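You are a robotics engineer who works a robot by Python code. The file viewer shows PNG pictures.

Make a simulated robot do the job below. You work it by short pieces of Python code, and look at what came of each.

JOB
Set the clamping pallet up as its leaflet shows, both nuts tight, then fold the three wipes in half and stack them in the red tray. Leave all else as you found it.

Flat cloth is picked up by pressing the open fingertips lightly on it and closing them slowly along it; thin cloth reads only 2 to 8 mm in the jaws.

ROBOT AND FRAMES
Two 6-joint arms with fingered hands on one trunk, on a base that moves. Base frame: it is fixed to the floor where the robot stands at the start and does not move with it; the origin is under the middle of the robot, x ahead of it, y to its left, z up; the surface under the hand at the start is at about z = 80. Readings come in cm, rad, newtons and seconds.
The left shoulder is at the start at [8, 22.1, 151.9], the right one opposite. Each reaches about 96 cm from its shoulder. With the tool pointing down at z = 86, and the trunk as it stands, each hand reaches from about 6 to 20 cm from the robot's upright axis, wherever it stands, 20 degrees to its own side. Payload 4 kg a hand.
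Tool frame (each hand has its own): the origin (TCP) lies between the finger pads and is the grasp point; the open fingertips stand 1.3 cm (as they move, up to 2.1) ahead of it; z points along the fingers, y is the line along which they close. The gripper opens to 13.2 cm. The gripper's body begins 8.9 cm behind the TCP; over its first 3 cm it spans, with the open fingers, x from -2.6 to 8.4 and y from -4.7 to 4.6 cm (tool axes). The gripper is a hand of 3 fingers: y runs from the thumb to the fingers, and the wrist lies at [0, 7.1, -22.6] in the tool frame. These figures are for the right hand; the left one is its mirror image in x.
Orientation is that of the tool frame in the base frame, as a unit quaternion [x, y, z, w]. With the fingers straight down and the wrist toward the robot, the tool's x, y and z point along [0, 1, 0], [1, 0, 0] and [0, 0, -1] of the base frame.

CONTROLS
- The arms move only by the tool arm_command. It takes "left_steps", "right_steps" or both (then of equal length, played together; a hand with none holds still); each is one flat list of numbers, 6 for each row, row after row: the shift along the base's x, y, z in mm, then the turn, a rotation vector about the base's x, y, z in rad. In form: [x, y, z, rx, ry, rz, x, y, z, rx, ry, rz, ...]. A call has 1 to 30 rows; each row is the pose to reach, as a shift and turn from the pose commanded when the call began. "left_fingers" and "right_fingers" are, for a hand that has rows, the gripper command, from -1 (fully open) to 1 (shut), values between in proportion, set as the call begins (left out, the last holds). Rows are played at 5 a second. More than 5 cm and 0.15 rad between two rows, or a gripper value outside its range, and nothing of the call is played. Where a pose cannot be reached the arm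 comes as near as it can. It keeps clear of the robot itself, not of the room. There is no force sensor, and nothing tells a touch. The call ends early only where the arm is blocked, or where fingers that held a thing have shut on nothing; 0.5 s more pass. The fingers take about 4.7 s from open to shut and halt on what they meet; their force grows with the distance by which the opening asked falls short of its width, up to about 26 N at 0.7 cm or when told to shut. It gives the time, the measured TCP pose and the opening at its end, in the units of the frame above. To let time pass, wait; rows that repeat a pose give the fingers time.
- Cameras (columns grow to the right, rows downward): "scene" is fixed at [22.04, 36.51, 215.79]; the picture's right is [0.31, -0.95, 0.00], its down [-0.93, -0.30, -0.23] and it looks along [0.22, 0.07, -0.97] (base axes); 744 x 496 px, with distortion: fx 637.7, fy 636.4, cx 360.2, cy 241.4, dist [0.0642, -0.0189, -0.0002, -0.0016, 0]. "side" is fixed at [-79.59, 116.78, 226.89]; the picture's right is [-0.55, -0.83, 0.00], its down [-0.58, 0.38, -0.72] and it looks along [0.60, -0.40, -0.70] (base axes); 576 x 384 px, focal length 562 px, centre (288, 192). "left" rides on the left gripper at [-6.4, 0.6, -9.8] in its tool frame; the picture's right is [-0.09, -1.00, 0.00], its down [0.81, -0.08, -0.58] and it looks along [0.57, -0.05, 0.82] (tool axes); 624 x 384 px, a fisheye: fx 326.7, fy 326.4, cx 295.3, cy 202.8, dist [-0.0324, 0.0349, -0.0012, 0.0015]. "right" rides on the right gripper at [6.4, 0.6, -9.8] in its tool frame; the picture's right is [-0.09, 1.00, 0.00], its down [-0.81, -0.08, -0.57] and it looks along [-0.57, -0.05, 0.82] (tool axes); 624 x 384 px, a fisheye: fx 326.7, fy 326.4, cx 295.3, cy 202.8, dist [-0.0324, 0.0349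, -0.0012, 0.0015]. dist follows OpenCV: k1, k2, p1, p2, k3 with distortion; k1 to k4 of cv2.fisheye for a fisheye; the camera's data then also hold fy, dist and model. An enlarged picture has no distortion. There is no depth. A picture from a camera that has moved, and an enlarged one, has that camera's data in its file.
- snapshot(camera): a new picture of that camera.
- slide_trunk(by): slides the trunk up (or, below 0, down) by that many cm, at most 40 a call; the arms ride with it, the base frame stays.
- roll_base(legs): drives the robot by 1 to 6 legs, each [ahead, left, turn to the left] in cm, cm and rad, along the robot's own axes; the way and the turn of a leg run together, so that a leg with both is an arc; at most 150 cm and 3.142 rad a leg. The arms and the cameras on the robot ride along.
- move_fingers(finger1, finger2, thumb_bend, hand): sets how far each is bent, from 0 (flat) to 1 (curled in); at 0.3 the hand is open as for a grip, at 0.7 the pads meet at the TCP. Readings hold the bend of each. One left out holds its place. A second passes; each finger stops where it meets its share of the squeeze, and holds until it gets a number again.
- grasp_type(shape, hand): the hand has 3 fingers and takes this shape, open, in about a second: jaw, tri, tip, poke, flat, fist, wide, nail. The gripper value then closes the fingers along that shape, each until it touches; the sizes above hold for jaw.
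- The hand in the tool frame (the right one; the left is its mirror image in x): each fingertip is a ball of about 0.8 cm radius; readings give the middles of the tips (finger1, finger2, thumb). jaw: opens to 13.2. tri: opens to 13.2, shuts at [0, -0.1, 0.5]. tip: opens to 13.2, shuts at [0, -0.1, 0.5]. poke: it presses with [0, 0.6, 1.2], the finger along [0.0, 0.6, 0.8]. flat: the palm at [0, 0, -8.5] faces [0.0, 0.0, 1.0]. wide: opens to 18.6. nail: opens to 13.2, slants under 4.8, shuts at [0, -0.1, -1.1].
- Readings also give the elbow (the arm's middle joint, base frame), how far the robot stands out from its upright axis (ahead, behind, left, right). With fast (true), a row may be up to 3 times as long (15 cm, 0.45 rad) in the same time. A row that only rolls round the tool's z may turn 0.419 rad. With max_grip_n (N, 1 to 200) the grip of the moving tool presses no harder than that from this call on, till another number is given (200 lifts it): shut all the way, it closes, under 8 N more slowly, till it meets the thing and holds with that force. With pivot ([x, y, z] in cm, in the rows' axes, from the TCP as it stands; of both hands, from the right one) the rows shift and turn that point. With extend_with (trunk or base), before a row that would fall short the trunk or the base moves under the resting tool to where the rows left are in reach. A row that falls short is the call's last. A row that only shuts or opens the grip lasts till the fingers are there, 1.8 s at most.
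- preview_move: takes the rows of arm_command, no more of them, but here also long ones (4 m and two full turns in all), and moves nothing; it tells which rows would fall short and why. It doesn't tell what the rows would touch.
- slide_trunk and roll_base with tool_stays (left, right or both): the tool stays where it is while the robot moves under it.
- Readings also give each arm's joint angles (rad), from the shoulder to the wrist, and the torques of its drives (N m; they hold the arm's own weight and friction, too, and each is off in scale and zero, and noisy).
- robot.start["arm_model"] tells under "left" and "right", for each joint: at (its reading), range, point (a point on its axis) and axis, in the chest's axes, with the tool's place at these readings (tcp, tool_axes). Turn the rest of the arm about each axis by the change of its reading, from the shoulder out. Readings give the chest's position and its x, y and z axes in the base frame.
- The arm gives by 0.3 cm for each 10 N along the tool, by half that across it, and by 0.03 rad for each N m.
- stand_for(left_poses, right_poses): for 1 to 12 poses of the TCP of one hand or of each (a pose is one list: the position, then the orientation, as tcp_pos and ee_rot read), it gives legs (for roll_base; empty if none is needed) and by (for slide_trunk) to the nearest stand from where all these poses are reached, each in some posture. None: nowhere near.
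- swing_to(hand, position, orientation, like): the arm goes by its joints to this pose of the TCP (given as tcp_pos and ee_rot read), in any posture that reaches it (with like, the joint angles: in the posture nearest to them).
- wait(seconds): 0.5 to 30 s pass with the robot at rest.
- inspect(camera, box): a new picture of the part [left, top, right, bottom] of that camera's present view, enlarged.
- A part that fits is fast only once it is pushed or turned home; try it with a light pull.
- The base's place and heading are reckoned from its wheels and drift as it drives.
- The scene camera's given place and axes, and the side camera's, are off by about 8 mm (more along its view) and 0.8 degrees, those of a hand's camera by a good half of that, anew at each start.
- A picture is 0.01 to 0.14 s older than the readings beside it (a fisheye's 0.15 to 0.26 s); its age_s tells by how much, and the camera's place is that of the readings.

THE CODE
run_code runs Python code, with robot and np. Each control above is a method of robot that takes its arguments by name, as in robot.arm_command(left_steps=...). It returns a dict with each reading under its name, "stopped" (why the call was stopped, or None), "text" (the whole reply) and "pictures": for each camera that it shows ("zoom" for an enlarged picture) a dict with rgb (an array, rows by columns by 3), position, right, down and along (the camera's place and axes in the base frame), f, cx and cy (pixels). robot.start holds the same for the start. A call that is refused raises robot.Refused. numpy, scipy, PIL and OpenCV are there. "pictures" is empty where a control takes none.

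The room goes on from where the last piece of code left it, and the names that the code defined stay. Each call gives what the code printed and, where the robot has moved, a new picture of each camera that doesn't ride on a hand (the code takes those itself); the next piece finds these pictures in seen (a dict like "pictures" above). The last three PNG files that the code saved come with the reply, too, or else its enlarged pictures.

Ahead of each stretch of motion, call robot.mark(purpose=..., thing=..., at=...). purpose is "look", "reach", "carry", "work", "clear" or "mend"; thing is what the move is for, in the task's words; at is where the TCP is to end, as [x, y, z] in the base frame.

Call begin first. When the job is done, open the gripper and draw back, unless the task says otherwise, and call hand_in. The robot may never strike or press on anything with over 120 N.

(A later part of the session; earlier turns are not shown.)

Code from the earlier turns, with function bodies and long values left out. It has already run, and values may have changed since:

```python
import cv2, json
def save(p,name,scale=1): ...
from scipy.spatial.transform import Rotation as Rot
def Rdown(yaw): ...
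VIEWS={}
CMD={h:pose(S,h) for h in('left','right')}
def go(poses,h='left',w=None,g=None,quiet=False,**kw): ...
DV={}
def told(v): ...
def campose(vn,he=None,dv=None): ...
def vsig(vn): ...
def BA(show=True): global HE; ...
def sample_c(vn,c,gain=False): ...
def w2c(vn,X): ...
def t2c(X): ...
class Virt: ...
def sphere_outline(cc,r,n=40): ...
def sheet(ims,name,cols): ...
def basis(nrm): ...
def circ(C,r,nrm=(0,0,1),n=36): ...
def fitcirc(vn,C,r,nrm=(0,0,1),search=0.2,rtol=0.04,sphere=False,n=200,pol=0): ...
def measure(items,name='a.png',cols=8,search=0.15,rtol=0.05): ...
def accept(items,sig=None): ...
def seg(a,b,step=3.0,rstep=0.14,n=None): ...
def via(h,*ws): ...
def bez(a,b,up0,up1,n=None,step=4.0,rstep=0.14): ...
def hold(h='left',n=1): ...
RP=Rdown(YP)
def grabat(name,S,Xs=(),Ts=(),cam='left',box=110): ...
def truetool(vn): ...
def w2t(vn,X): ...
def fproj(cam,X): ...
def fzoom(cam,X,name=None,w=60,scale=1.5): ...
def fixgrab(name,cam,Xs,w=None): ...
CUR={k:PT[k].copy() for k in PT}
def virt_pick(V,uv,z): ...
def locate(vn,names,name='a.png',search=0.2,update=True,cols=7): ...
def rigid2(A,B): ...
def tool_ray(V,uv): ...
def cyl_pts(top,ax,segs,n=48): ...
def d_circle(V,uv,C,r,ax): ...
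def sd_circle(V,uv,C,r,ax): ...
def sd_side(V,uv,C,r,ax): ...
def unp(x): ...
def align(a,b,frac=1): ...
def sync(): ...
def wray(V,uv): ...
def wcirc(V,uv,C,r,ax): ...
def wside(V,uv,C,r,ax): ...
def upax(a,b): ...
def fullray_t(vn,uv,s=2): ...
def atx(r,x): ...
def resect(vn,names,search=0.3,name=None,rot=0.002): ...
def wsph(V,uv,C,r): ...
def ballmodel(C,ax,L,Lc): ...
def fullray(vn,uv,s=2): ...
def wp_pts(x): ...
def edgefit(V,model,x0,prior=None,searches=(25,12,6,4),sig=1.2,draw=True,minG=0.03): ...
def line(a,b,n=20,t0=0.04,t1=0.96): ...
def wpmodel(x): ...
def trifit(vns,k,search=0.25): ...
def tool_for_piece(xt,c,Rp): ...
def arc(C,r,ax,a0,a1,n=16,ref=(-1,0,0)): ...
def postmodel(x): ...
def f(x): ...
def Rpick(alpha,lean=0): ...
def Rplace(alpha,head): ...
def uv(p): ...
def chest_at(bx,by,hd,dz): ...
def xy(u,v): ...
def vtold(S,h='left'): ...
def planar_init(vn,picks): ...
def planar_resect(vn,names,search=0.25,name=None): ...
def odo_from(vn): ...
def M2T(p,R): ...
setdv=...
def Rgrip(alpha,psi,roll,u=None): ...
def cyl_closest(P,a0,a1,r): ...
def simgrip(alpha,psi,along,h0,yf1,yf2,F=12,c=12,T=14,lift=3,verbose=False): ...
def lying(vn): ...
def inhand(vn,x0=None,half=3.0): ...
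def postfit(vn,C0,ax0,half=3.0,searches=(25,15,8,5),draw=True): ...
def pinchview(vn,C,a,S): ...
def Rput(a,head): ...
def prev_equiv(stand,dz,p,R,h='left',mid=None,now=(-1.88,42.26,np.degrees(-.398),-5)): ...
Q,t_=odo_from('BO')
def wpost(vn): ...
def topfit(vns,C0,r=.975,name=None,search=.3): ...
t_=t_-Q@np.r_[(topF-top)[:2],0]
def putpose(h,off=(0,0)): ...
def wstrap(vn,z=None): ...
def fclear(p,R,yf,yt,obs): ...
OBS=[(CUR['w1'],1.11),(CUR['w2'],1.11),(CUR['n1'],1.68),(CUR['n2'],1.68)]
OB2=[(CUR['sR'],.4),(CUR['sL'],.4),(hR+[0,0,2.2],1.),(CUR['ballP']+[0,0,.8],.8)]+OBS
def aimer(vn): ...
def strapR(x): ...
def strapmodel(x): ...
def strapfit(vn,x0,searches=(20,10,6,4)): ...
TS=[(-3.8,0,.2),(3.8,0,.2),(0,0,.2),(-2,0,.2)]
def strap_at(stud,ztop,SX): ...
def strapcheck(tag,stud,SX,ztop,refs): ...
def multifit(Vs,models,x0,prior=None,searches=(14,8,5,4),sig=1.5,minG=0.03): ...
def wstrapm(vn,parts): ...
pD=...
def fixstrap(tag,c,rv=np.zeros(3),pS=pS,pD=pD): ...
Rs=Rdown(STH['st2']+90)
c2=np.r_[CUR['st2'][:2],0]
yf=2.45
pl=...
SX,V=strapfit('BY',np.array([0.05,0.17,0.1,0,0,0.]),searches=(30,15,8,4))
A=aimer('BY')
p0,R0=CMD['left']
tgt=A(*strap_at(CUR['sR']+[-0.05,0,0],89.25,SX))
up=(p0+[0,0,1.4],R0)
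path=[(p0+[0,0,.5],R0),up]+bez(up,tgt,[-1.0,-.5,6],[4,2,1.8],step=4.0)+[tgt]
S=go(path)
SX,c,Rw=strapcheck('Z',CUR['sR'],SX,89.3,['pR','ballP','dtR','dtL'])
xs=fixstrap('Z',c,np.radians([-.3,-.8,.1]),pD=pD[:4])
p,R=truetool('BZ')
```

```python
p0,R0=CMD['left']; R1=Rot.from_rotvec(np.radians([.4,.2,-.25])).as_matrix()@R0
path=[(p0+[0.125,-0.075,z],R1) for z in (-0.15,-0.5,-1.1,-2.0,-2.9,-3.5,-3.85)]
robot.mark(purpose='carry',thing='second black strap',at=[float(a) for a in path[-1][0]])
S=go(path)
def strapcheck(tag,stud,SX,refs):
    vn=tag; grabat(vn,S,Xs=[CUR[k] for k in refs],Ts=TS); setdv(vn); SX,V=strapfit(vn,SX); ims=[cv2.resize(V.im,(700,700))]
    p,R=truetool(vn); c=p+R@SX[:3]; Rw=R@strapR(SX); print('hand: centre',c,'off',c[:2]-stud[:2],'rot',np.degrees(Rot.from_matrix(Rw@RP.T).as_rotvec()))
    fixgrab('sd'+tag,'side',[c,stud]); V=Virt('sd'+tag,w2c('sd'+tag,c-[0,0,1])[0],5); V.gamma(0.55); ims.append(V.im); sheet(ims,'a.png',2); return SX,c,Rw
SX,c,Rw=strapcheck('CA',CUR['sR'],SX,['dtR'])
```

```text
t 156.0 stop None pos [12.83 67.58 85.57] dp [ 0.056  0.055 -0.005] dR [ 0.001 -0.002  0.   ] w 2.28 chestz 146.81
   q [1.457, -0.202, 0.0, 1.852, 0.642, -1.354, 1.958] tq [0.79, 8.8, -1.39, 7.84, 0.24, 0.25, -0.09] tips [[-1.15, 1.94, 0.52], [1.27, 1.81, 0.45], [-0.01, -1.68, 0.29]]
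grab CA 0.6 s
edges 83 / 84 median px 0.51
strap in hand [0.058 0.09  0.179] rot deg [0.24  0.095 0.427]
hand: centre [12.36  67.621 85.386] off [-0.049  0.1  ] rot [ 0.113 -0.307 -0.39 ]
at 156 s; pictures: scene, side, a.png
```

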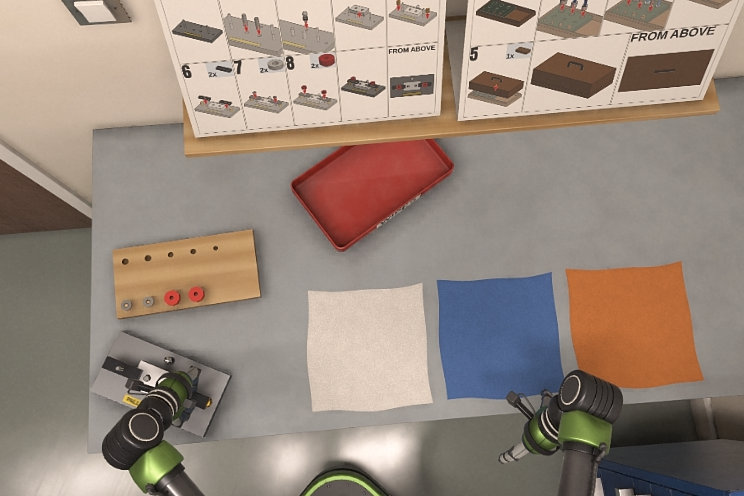

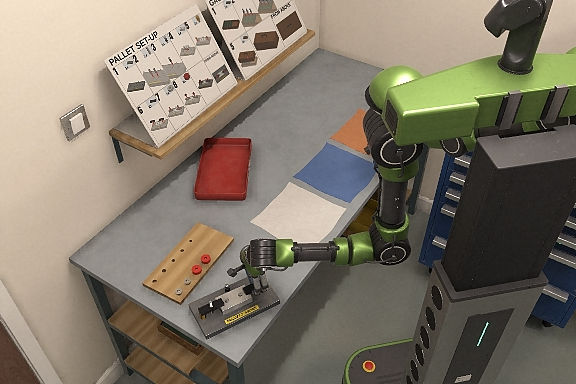

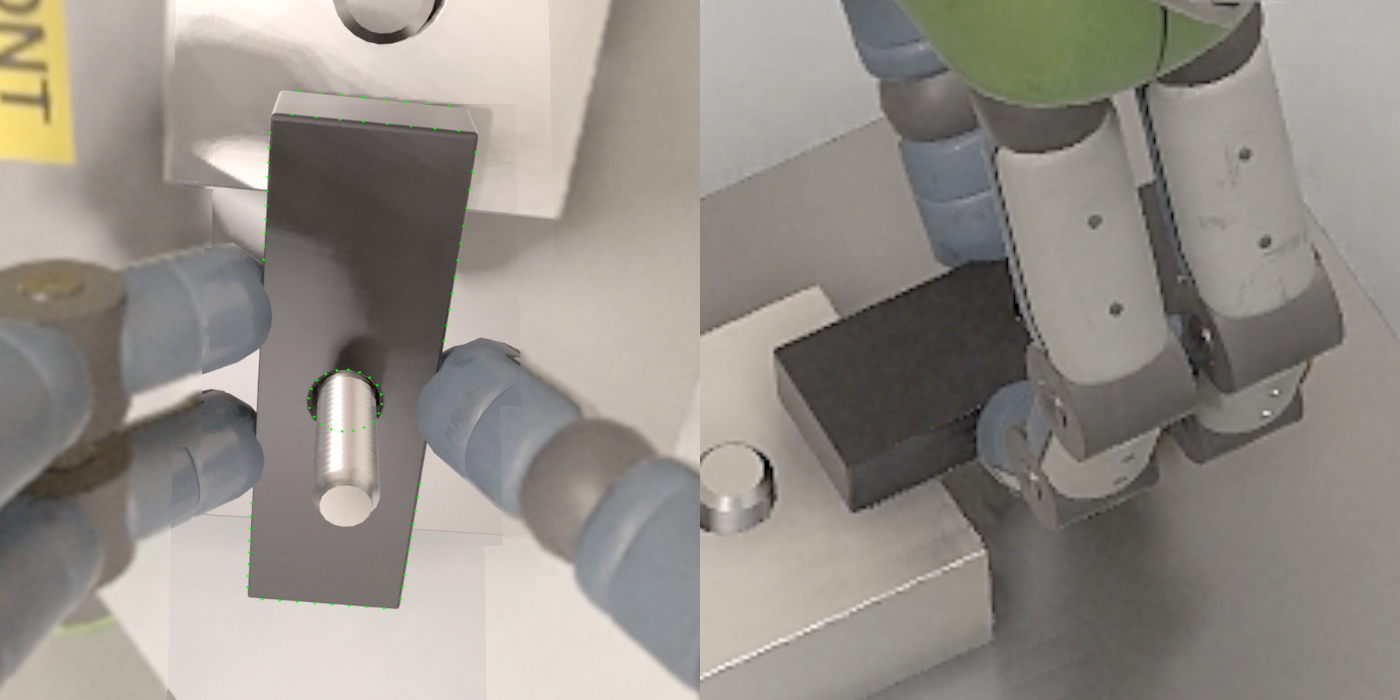

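```python
robot.mark(purpose='clear',thing='second black strap',at=[float(a) for a in CMD['left'][0]+[0,0,3.5]])
A=aimer('CA'); p0,R0=CMD['left']
RW=Rdown(182); WOFF=np.array([0,0.15,0])
pre=A(np.r_[CUR['w1'][:2],84.7]-RW@WOFF+[0.05,0.05,0],RW)
S=go([(p0+[0,0,-0.03],R0),(p0,R0),(p0+[0,0,0.9],R0),(p0+[0,0,2.4],R0)],w=3.2)
path=bez(CMD['left'],pre,[1.5,0.5,5.5],[-2,-3,4.5],step=3.6)+[pre]
print([min(fclear(Q.T@(p-t_),Q.T@R,2.2,2.3,OB2)) for p,R in path])
robot.mark(purpose='reach',thing='first washer',at=[float(a) for a in pre[0]-[0,0,1.6]])
S=go(path,w=2.7)
grabat('CB',S,Xs=[CUR[k] for k in('w1','w2','n1')]); setdv('CB')
planar_resect('CB',['w1','w2','n1'],name='a.png'); print(truetool('CB')[0]); save(VIEWS['CB']['full'],'b.png',2); fzoom('side',CUR['w2'],'c.png',w=60)
```

```text
t 158.2 stop None pos [12.84 67.55 87.9 ] dp [ 0.066  0.025 -0.075] dR [ 0.002 -0.     0.   ] w 3.37 chestz 146.81
   q [1.457, -0.202, 0.0, 1.92, 0.634, -1.407, 2.0] tq [1.19, 8.8, -1.29, 7.86, 0.29, 0.06, 0.02] tips [[-1.18, 2.41, 0.54], [1.17, 2.34, 0.51], [0.08, -2.49, 0.47]]
[0.88, 0.94, 1.74, 3.66, 4.04, 3.58, 3.77, 3.52, 2.49, 1.5, 0.88, 0.88]
t 160.8 stop None pos [26.27 87.29 84.6 ] dp [ 0.092  0.084 -0.11 ] dR [-0.002  0.001  0.001] w 2.67 chestz 146.81
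   q [1.412, 0.468, 0.0, 0.988, 0.644, -1.119, 1.963] tq [0.42, 25.16, -1.28, 7.75, 0.3, 0.15, -0.04] tips [[-1.18, 2.27, 0.65], [1.19, 2.23, 0.66], [-0.02, -2.35, 0.45]]
grab CB 0.8 s
CB dv [-0.572 -0.028 -0.178] [-2.029 -1.067 15.844] res [0.133 0.285 0.149] [1.087, 1.043, 0.275]
[25.597 87.183 84.424]
at 161 s; pictures: scene, side, a.png, b.png, c.png
```

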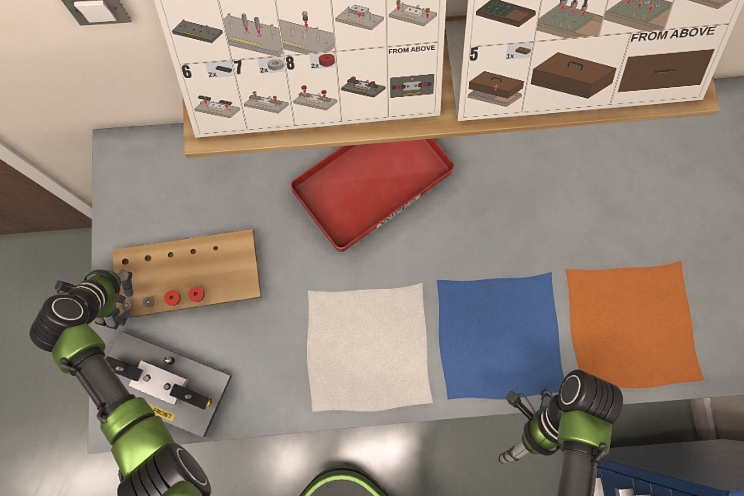

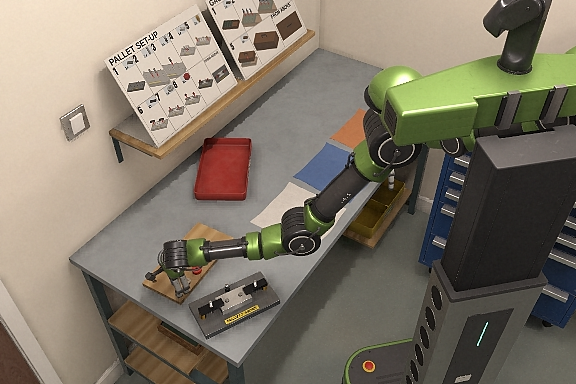

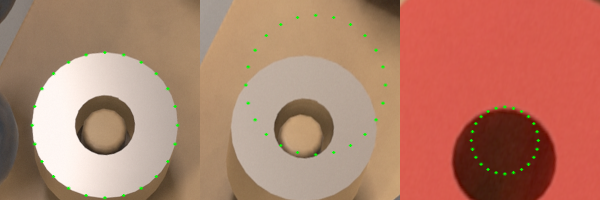

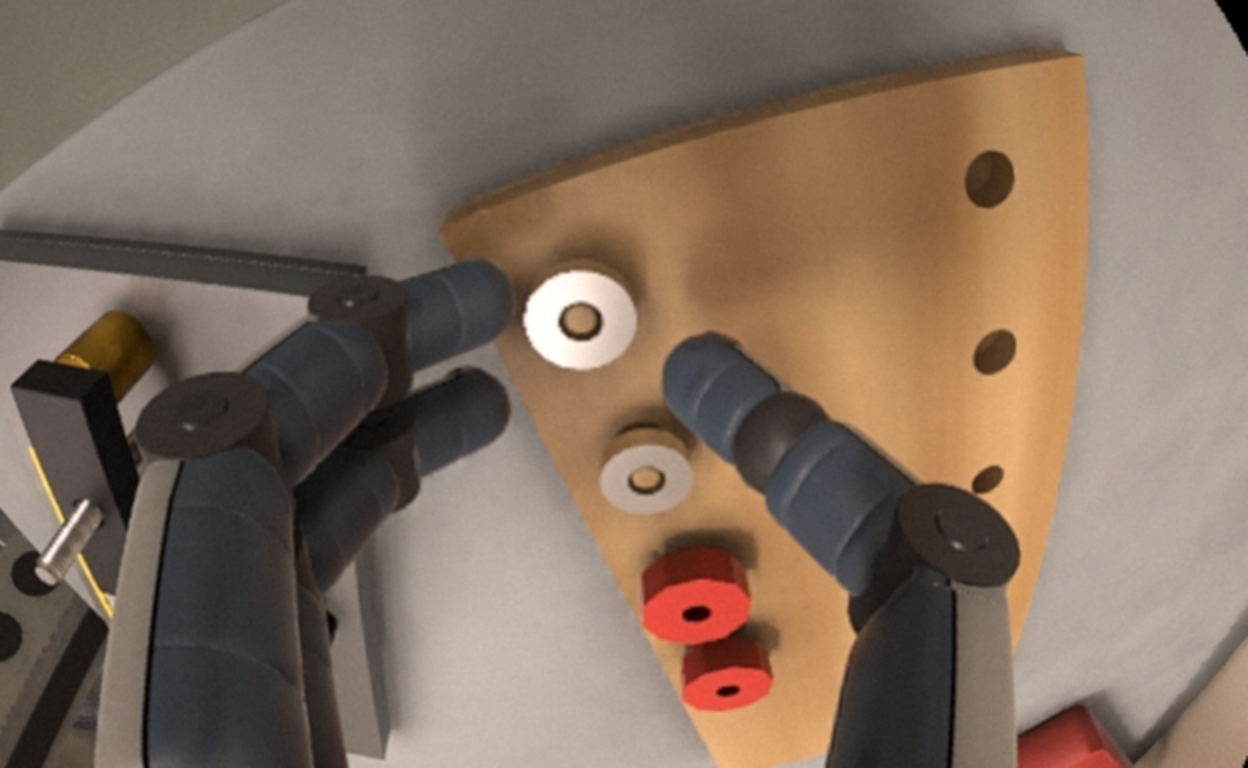

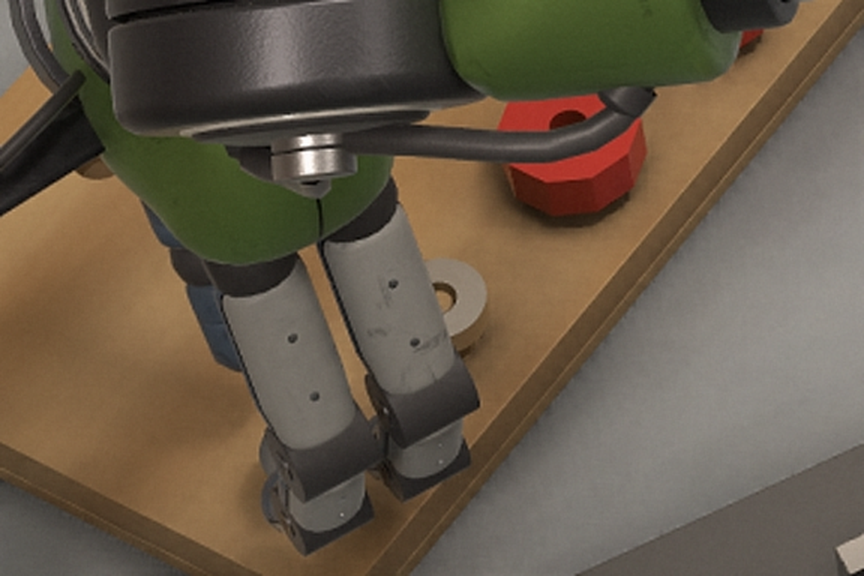

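```python
setdv('CB'); print(DV['CB'],truetool('CB')[0],CUR['w1'],VIEWS['CB']['full']['age_s'])
planar_resect('CB',['w1','w2','n1','n2','bh3'],search=.55,name='a.png'); print(truetool('CB')[0])
setdv('CB'); p,R=truetool('CB')
fixgrab('scCB','scene',[CUR['w1']]); V=Virt('scCB',w2c('scCB',CUR['w1']+[0,0,1])[0],4); V.gamma(.7)
for t,r in zip(S['left_fingertips'],(.76,.76,.85)): V.dots(sphere_outline(w2c('scCB',p+R@np.array(t))[0],r),(255,0,0))
V2=Virt('CB',w2c('CB',CUR['w2']-[0,0,.5])[0],2); V2.gamma(.7)
for dz in (0,.6,1.32): V2.dots(w2c('CB',circ(CUR['w2']-[0,0,dz],1.1)))
sheet([V.im,V2.im],'b.png',2)
```

```text
[-0.474  0.287  0.     0.     0.     0.01 ] [25.695 87.499 84.601] [25.466 87.426 82.99 ] 0.181
CB dv [-0.541 -0.039  0.095] [-1.432 -0.276  7.833] res [0.008 0.002 0.009 0.009 0.005] [1.086, 1.084, 0.422, 0.419, 0.55]
[25.628 87.173 84.696]
at 161 s; pictures: a.png, b.png
```

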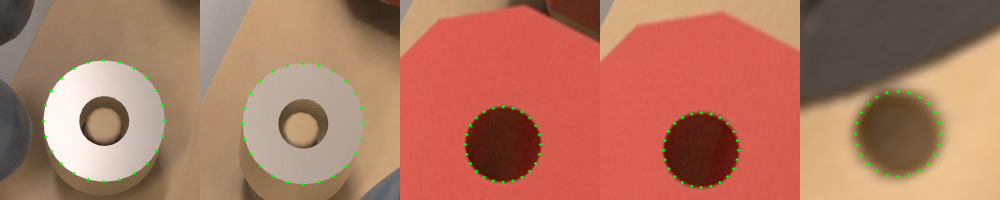

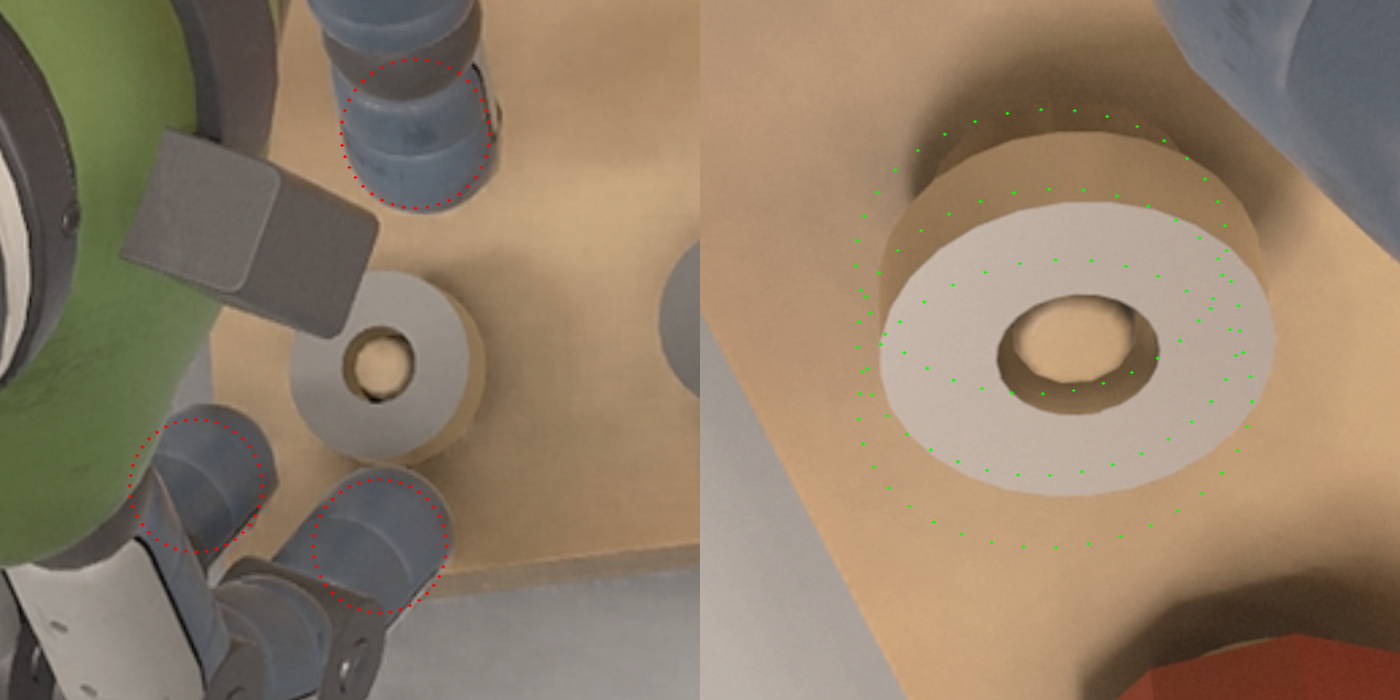

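```python
DV['CB'][:3]+=[0,-0.06,0.03]; A=aimer('CB')
g=np.r_[CUR['w1'][:2],0]-RW@WOFF
path=[A(g+[0,0,z],RW) for z in (84.0,83.45,83.15,83.07)]
S=go(path)
S=go(hold(n=1),g=1.0,max_grip_n=7)
def ringmodel(ro,ri,th,arcs=((100,260),(-25,25))):
    def m(x):
        C=x[:3]; ax=upax(x[3],x[4]); 
        def ring(c,r,a0,a1,n):
            a=np.radians(np.linspace(a0,a1,n)); e0=np.array([1.,0,0])-ax*ax[0]; e0/=np.linalg.norm(e0); return c+r*(np.outer(np.cos(a),e0)+np.outer(np.sin(a),np.cross(ax,e0)))
        out=[ring(C,ri,0,345,24)]+[ring(C,ro,a,b,max(6,int((b-a)/8))) for a,b in arcs]+[ring(C+th*ax,ro,160,245,12)]
        return [t2c(a) for a in out]
    return m
print(upax(0,0))
WM=ringmodel(1.098,.455,.6,((160,250),(-55,20),(70,110)))
def ringfit(vn,M,x0,half=2.2,searches=(25,12,6,4)):
    V=Virt(vn,t2c(x0[:3])[0],half); V.gamma(0.7); x=edgefit(V,M,x0,prior=lambda y:[y[3]/.06,y[4]/.06],searches=searches); print('in hand',x[:3],'tilt deg',np.degrees(x[3:5])); return x,V
grabat('CC',S,Xs=[CUR[k] for k in('w2','n1')],Ts=[(0,0.1,.2)]); setdv('CC')
WX,V=ringfit('CC',WM,np.array([0,.15,.1,0,0.])); sheet([V.im],'a.png',1); fzoom('scene',CUR['w1'],'c.png',w=50)
p,R=truetool('CC'); print(p,p+R@WX[:3])
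```

```text
t 161.8 stop None pos [26.17 87.22 83.09] dp [ 0.071  0.02  -0.059] dR [-0.004  0.003  0.002] w 2.67 chestz 146.81
   q [1.414, 0.478, 0.0, 0.925, 0.66, -1.077, 1.927] tq [0.47, 24.91, -1.39, 7.58, 0.25, 0.13, -0.03] tips [[-1.18, 2.27, 0.65], [1.19, 2.23, 0.66], [-0.02, -2.35, 0.45]]
t 163.0 stop None pos [26.16 87.25 83.07] dp [ 0.061  0.05  -0.079] dR [-0.001 -0.003  0.002] w 1.32 chestz 146.81
   q [1.415, 0.475, 0.0, 0.929, 0.667, -1.073, 1.92] tq [0.87, 24.37, -1.4, 7.66, 0.26, 0.03, -0.01] tips [[-1.18, 1.52, 0.58], [1.19, 1.39, 0.55], [-0.02, -1.53, 0.42]]
[0. 0. 1.]
grab CC 0.6 s
edges 62 / 62 median px 0.48
in hand [-0.052  0.155  0.083] tilt deg [-0.143 -1.172]
[25.604 87.47  83.069] [25.448 87.517 82.985]
at 163 s; pictures: scene, side, a.png, c.png
```

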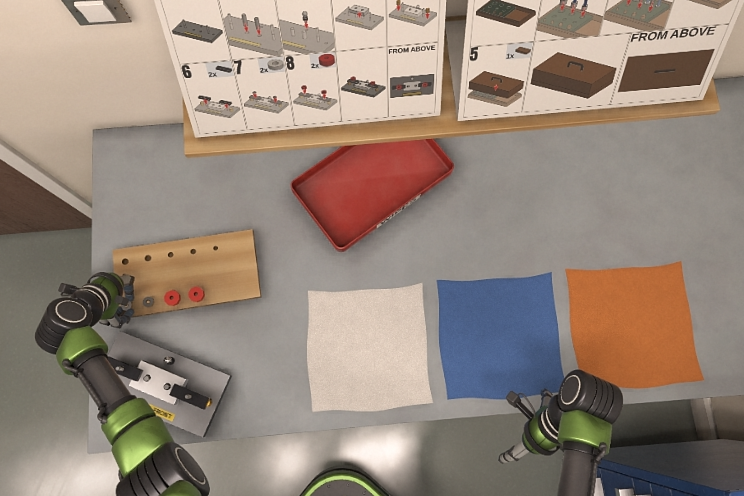

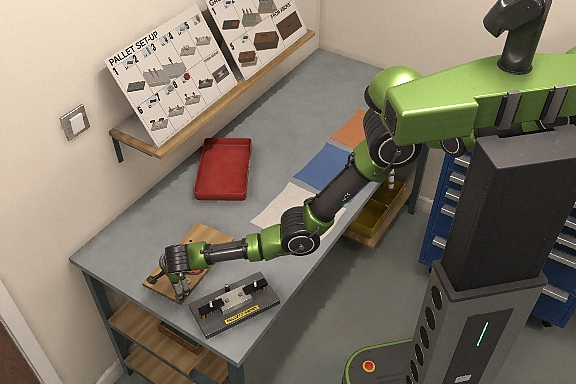

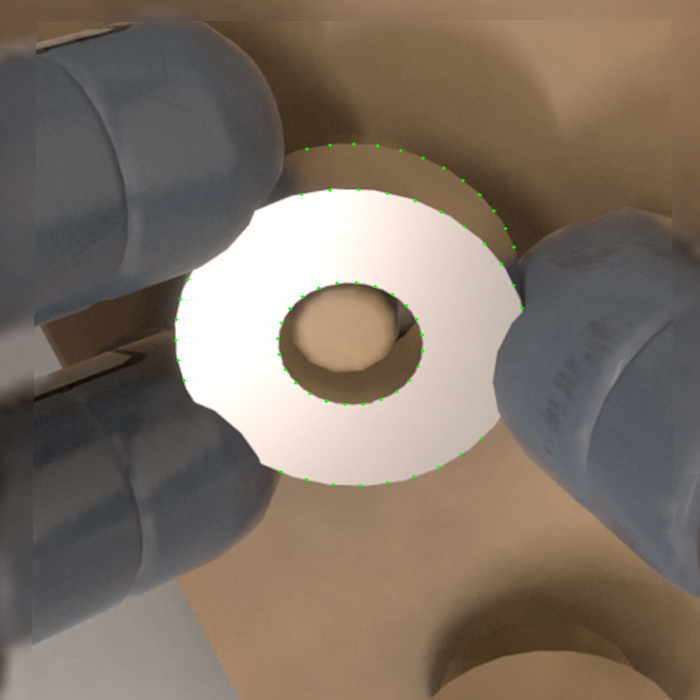

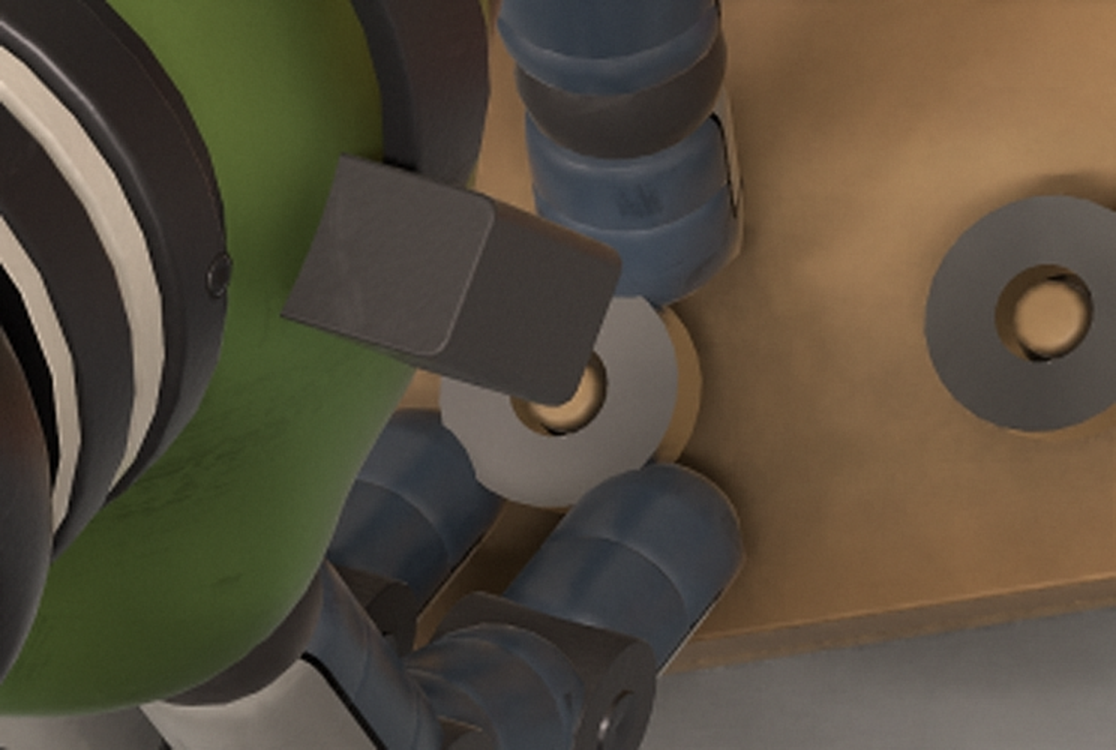

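```python
A=aimer('CC'); p0,R0=CMD['left']
def ring_at(stud,ztop,X,R): return np.r_[stud[:2],ztop]-R@X[:3],R
tgt=A(*ring_at(CUR['sL']+[-0.06,0.01,0],88.65,WX,RW))
up=(p0+[0,0,1.3],R0)
path=[(p0+[0,0,.5],R0),up]+bez(up,tgt,[-.5,0,6.5],[0.8,.3,3.2],step=3.2)+[tgt]
print([(round(p[2],1),min(fclear(Q.T@(p-t_),Q.T@R,1.45,1.55,OB2))) for p,R in path])
robot.mark(purpose='carry',thing='first washer',at=[float(a) for a in tgt[0]-[0,0,2]])
S=go(path)
def ringcheck(tag,stud,M,X,ro,ri,refs,half=2.2):
    grabat(tag,S,Xs=[CUR[k] for k in refs],Ts=[(0,.1,.2),(-1.2,0,.2)]); setdv(tag); X,V=ringfit(tag,M,X,half); p,R=truetool(tag); c=p+R@X[:3]; ax=R@upax(X[3],X[4])
    V.dots(w2c(tag,circ(stud,.3)),(255,0,0)); ims=[V.im]; print('hand: centre',c,'off',c[:2]-stud[:2],'axis',ax)
    fixgrab('sc'+tag,'scene',[c,stud]); fixgrab('sd'+tag,'side',[c,stud])
    for f in ('sc'+tag,'sd'+tag):
        V=Virt(f,w2c(f,c-[0,0,.5])[0],2.6); V.gamma(0.7); V.dots(w2c(f,np.vstack([circ(c,ro),circ(c,ri)]))); V.dots(w2c(f,circ(stud,.3)),(255,0,0)); ims.append(V.im)
    ims.append(cv2.resize(VIEWS[tag]['full']['rgb'][:,120:504],(700,700))); sheet(ims,'a.png',2); return X,c,ax
WX,c,ax=ringcheck('CD',CUR['sL'],WM,WX,1.098,.455,['dtL','dtR','ballP'])
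```

```text
[(np.float64(83.6), -0.25), (np.float64(84.4), 0.3), (np.float64(86.1), 1.81), (np.float64(87.9), 3.56), (np.float64(89.3), 5.13), (np.float64(90.3), 3.95), (np.float64(90.6), 2.32), (np.float64(90.3), 1.31), (np.float64(89.6), 0.91), (np.float64(88.8), 0.56), (np.float64(88.8), 0.56)]
t 165.5 stop None pos [13.97 82.07 88.69] dp [ 0.061 -0.003 -0.124] dR [-0.001 -0.004  0.003] w 1.25 chestz 146.81
   q [1.59, 0.145, 0.0, 1.569, 0.642, -1.428, 1.972] tq [1.09, 17.27, -1.27, 7.62, 0.22, 0.16, -0.03] tips [[-1.18, 1.52, 0.58], [1.26, 1.35, 0.56], [-0.06, -1.58, 0.44]]
grab CD 0.6 s
edges 62 / 62 median px 0.5
in hand [-0.045  0.142  0.094] tilt deg [ 0.292 -1.131]
hand: centre [13.316 82.205 88.579] off [-0.052 -0.058] axis [ 0.019 -0.003 -1.   ]
at 165 s; pictures: scene, side, a.png
```

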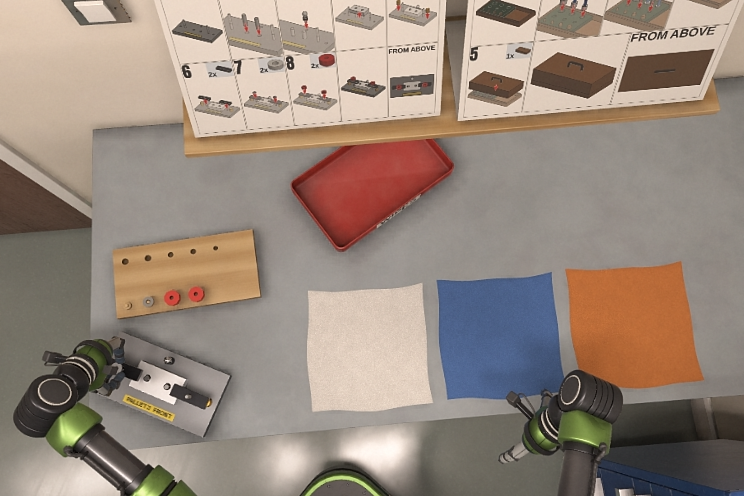

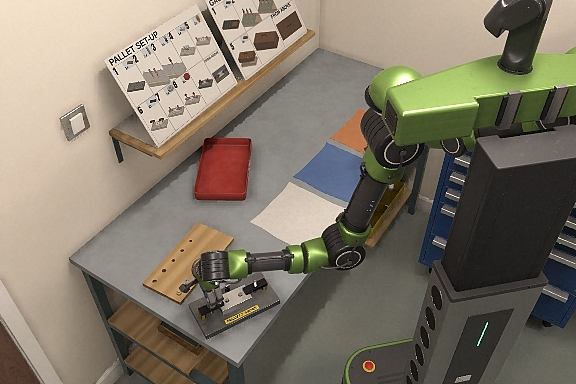

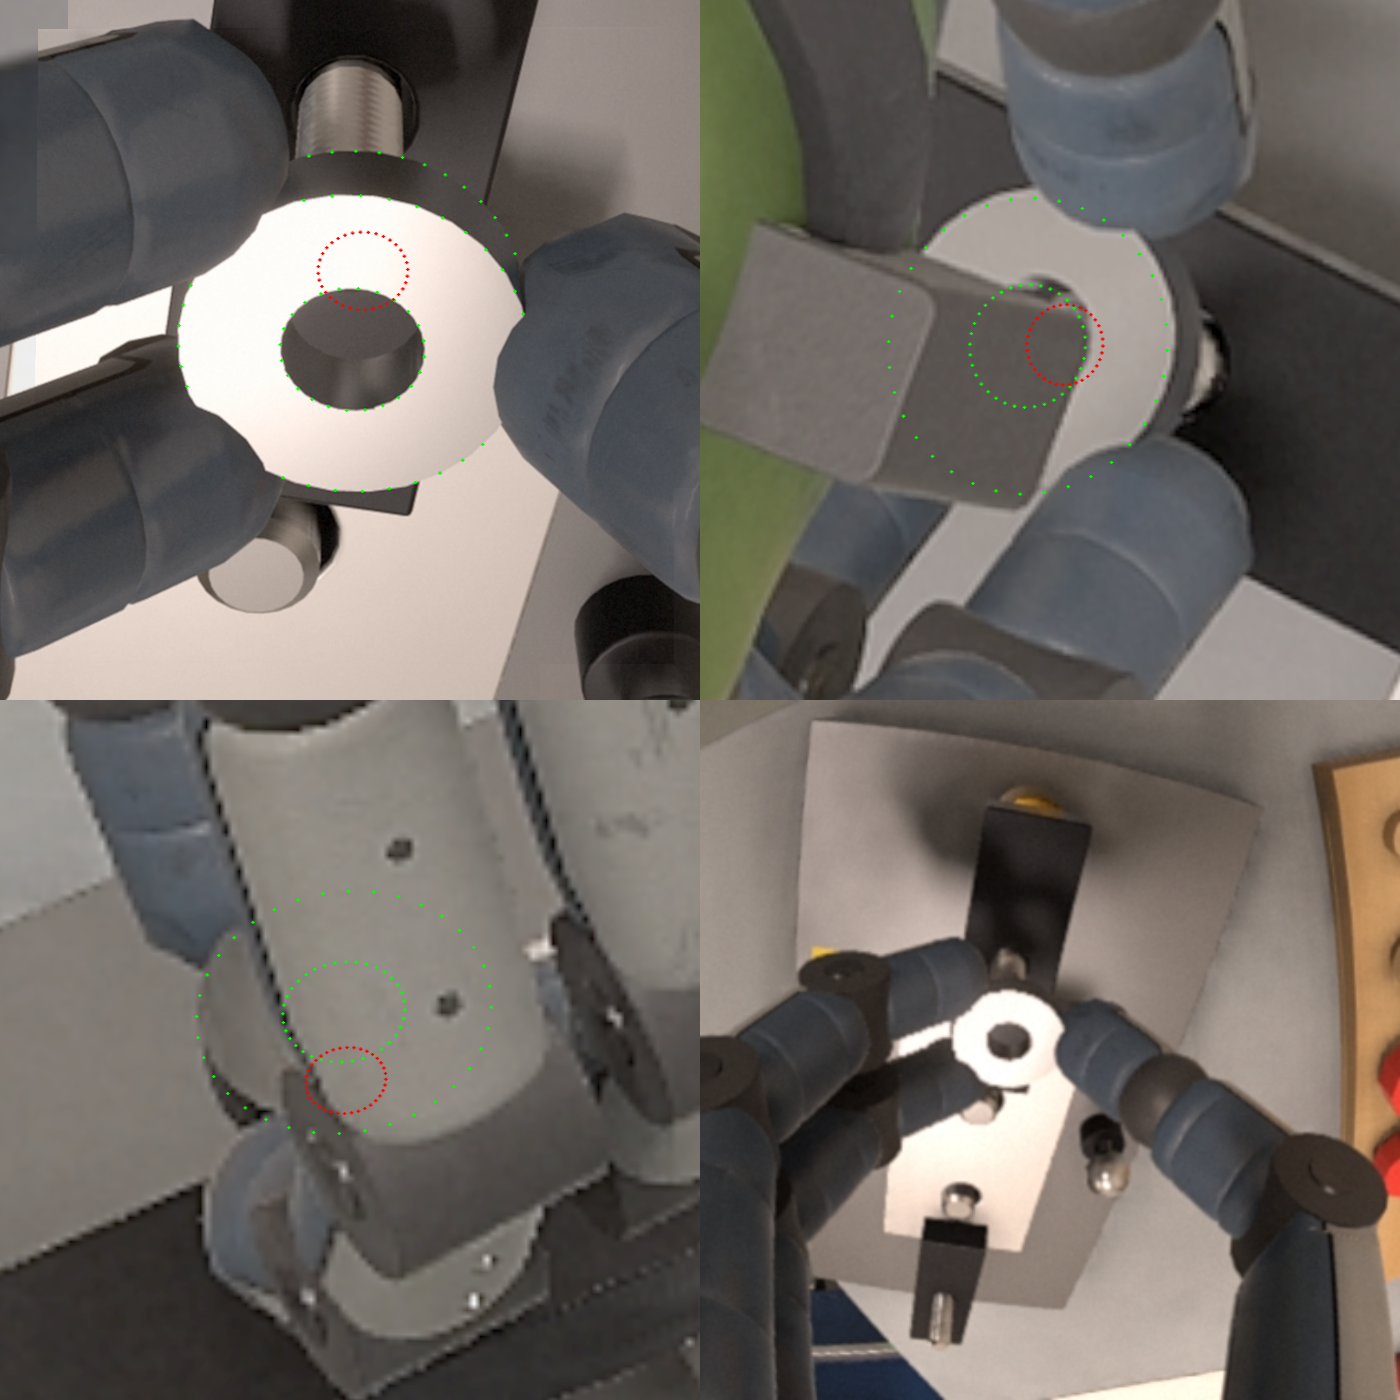

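```python
def wring(vn,arcs):
    def m(x):
        out=[]
        for r,a,b,dz in arcs:
            t=np.radians(np.linspace(a,b,max(6,int(abs(b-a)/8)))); out.append(w2c(vn,x[:3]-[0,0,dz]+r*np.c_[np.cos(t),np.sin(t),0*t]))
        return out
    return m
def fixring(tag,c,aS,aD,half=2.2):
    Vs=[Virt(f+tag,w2c(f+tag,c)[0],half) for f in('sc','sd')]
    for V in Vs: V.gamma(.7)
    x=multifit(Vs,[wring('sc'+tag,aS),wring('sd'+tag,aD)],c+0,prior=lambda y:[(y[2]-c[2])/.02],searches=(20,10,6)); sheet([V.im for V in Vs],'a.png',2); return x
xw=fixring('CD',c+[.06,0,.05],[(1.098,15,65,0),(1.098,-110,-40,0)],[(1.098,105,190,0)]); off=xw[:2]-CUR['sL'][:2]; print(xw,off)
if np.linalg.norm(off)<0.2:
    p0,R0=CMD['left']; dz=86.68-xw[2]
    path=[(p0+[-off[0],-off[1],z],R0) for z in (-0.1,-0.35,-0.65,-1.1,-1.6,dz)]
    S=go(path); grabat('CE',S,Ts=[(0,.1,.2)]); setdv('CE'); WX,V=ringfit('CE',WM,WX); sheet([V.im],'b.png',1)
```

```text
median px 0.63
[13.402 82.169 88.603] [ 0.034 -0.094]
t 167.0 stop None pos [13.93 82.2  86.84] dp [ 0.055  0.033 -0.05 ] dR [-0.001 -0.001  0.003] w 1.25 chestz 146.81
   q [1.592, 0.148, 0.0, 1.51, 0.648, -1.386, 1.939] tq [0.83, 16.96, -1.28, 7.44, 0.27, 0.18, -0.06] tips [[-1.18, 1.52, 0.58], [1.26, 1.35, 0.56], [-0.06, -1.58, 0.44]]
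grab CE 0.6 s
edges 62 / 62 median px 0.5
in hand [-0.053  0.135  0.079] tilt deg [ 0.127 -0.775]
at 167 s; pictures: scene, side, a.png, b.png
```

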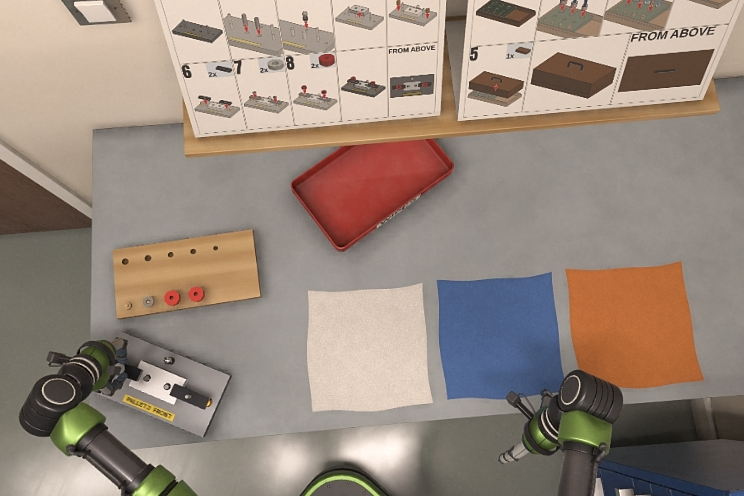

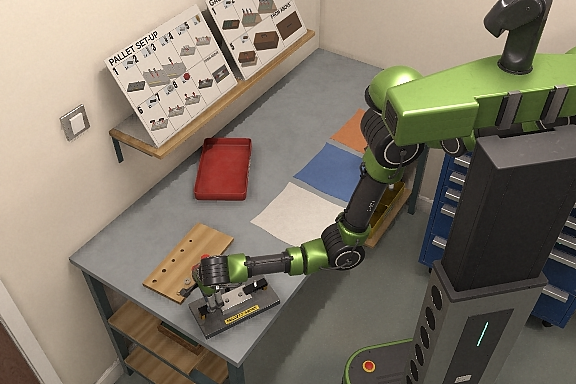

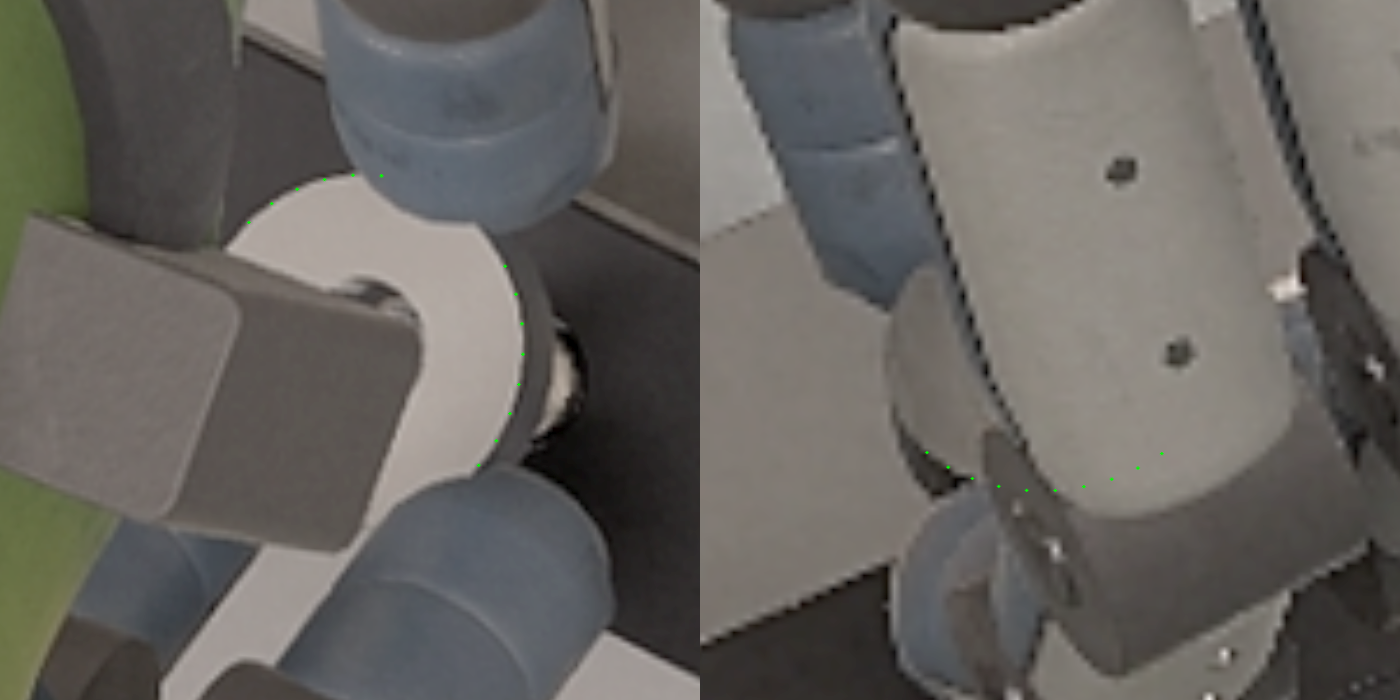

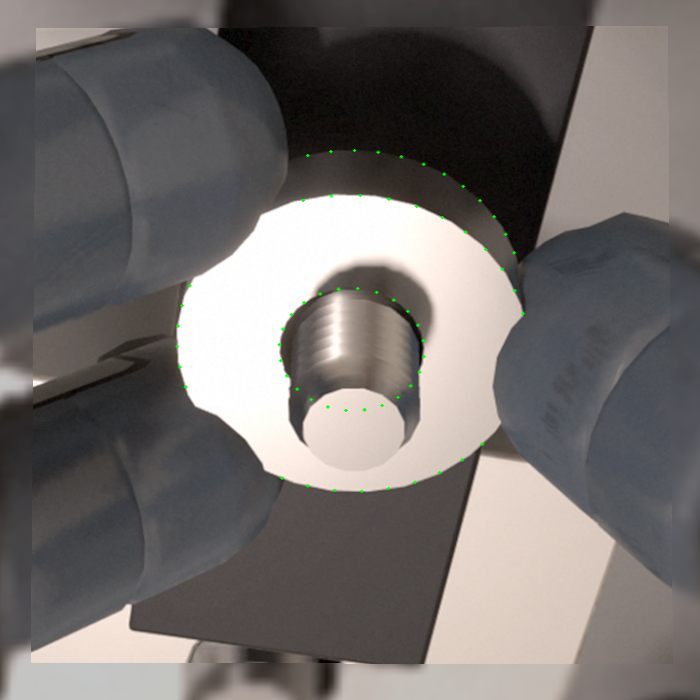

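```python
REFL=dict(cmd=CMD['left'],told=told(VIEWS['CE']),X=WX.copy())
robot.mark(purpose='clear',thing='first washer',at=[float(a) for a in CMD['left'][0]+[0,0,2.5]])
A=aimer('CE'); p0,R0=CMD['left']
pre=A(np.r_[CUR['w2'][:2],84.5]-RW@WOFF+[0.0,0.06,0],RW)
S=go([(p0,R0),(p0+[0,0,0.1],R0),(p0+[0,0,0.9],R0),(p0+[0,0,2.0],R0)],w=2.7)
grabat('CF',S,Xs=[CUR['sL']-[0,0,1.5]]); setdv('CF'); V=Virt('CF',w2c('CF',CUR['sL']-[0,0,1.5])[0],2.6); V.gamma(.7); V.dots(w2c('CF',circ(np.r_[CUR['sL'][:2],86.0],1.1))); ims=[V.im]
path=bez(CMD['left'],pre,[1.5,0,3.5],[-1.5,0,4.0],step=3.2)+[pre]
print([min(fclear(Q.T@(p-t_),Q.T@R,2.2,2.3,OB2)) for p,R in path])
robot.mark(purpose='reach',thing='second washer',at=[float(a) for a in pre[0]-[0,0,1.4]])
S=go(path)
def tipsview(tag,c):
    grabat(tag,S,Xs=[c]); setdv(tag); p,R=truetool(tag); print('tool',p,'thing in tool',w2t(tag,c))
    fixgrab('sc'+tag,'scene',[c]); V=Virt('sc'+tag,w2c('sc'+tag,c+[0,0,1])[0],4); V.gamma(.7)
    for t,r in zip(S['left_fingertips'],(.76,.76,.85)): V.dots(sphere_outline(w2c('sc'+tag,p+R@np.array(t))[0],r),(255,0,0))
    V2=Virt(tag,w2c(tag,c)[0],3.5); V2.gamma(.7); V2.dots(w2c(tag,circ(c,.44))); return [V.im,V2.im]
ims+=tipsview('CG',CUR['w2']); sheet(ims,'a.png',2)
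```

```text
t 169.1 stop None pos [13.9  82.19 88.79] dp [ 0.025  0.023 -0.1  ] dR [ 0.002 -0.001  0.003] w 2.81 chestz 146.81
   q [1.592, 0.147, 0.0, 1.569, 0.642, -1.431, 1.972] tq [0.39, 18.57, -1.39, 8.08, 0.23, 0.04, 0.02] tips [[-1.19, 2.16, 0.58], [1.26, 2.22, 0.45], [-0.03, -2.18, 0.37]]
grab CF 0.6 s
[1.29, 1.33, 2.05, 3.38, 4.16, 2.72, 1.48, 0.81, 0.81]
t 171.2 stop None pos [28.18 83.24 84.46] dp [ 0.057  0.011 -0.116] dR [-0.002  0.002  0.003] w 2.81 chestz 146.81
   q [1.339, 0.387, 0.0, 1.11, 0.607, -1.108, 2.056] tq [1.01, 23.21, -1.33, 8.11, 0.27, 0.18, -0.05] tips [[-1.19, 2.16, 0.58], [1.26, 2.22, 0.45], [-0.03, -2.18, 0.37]]
grab CG 0.6 s
tool [27.667 83.467 84.451] thing in tool [0.034 0.155 1.462]
at 171 s; pictures: scene, side, a.png
```

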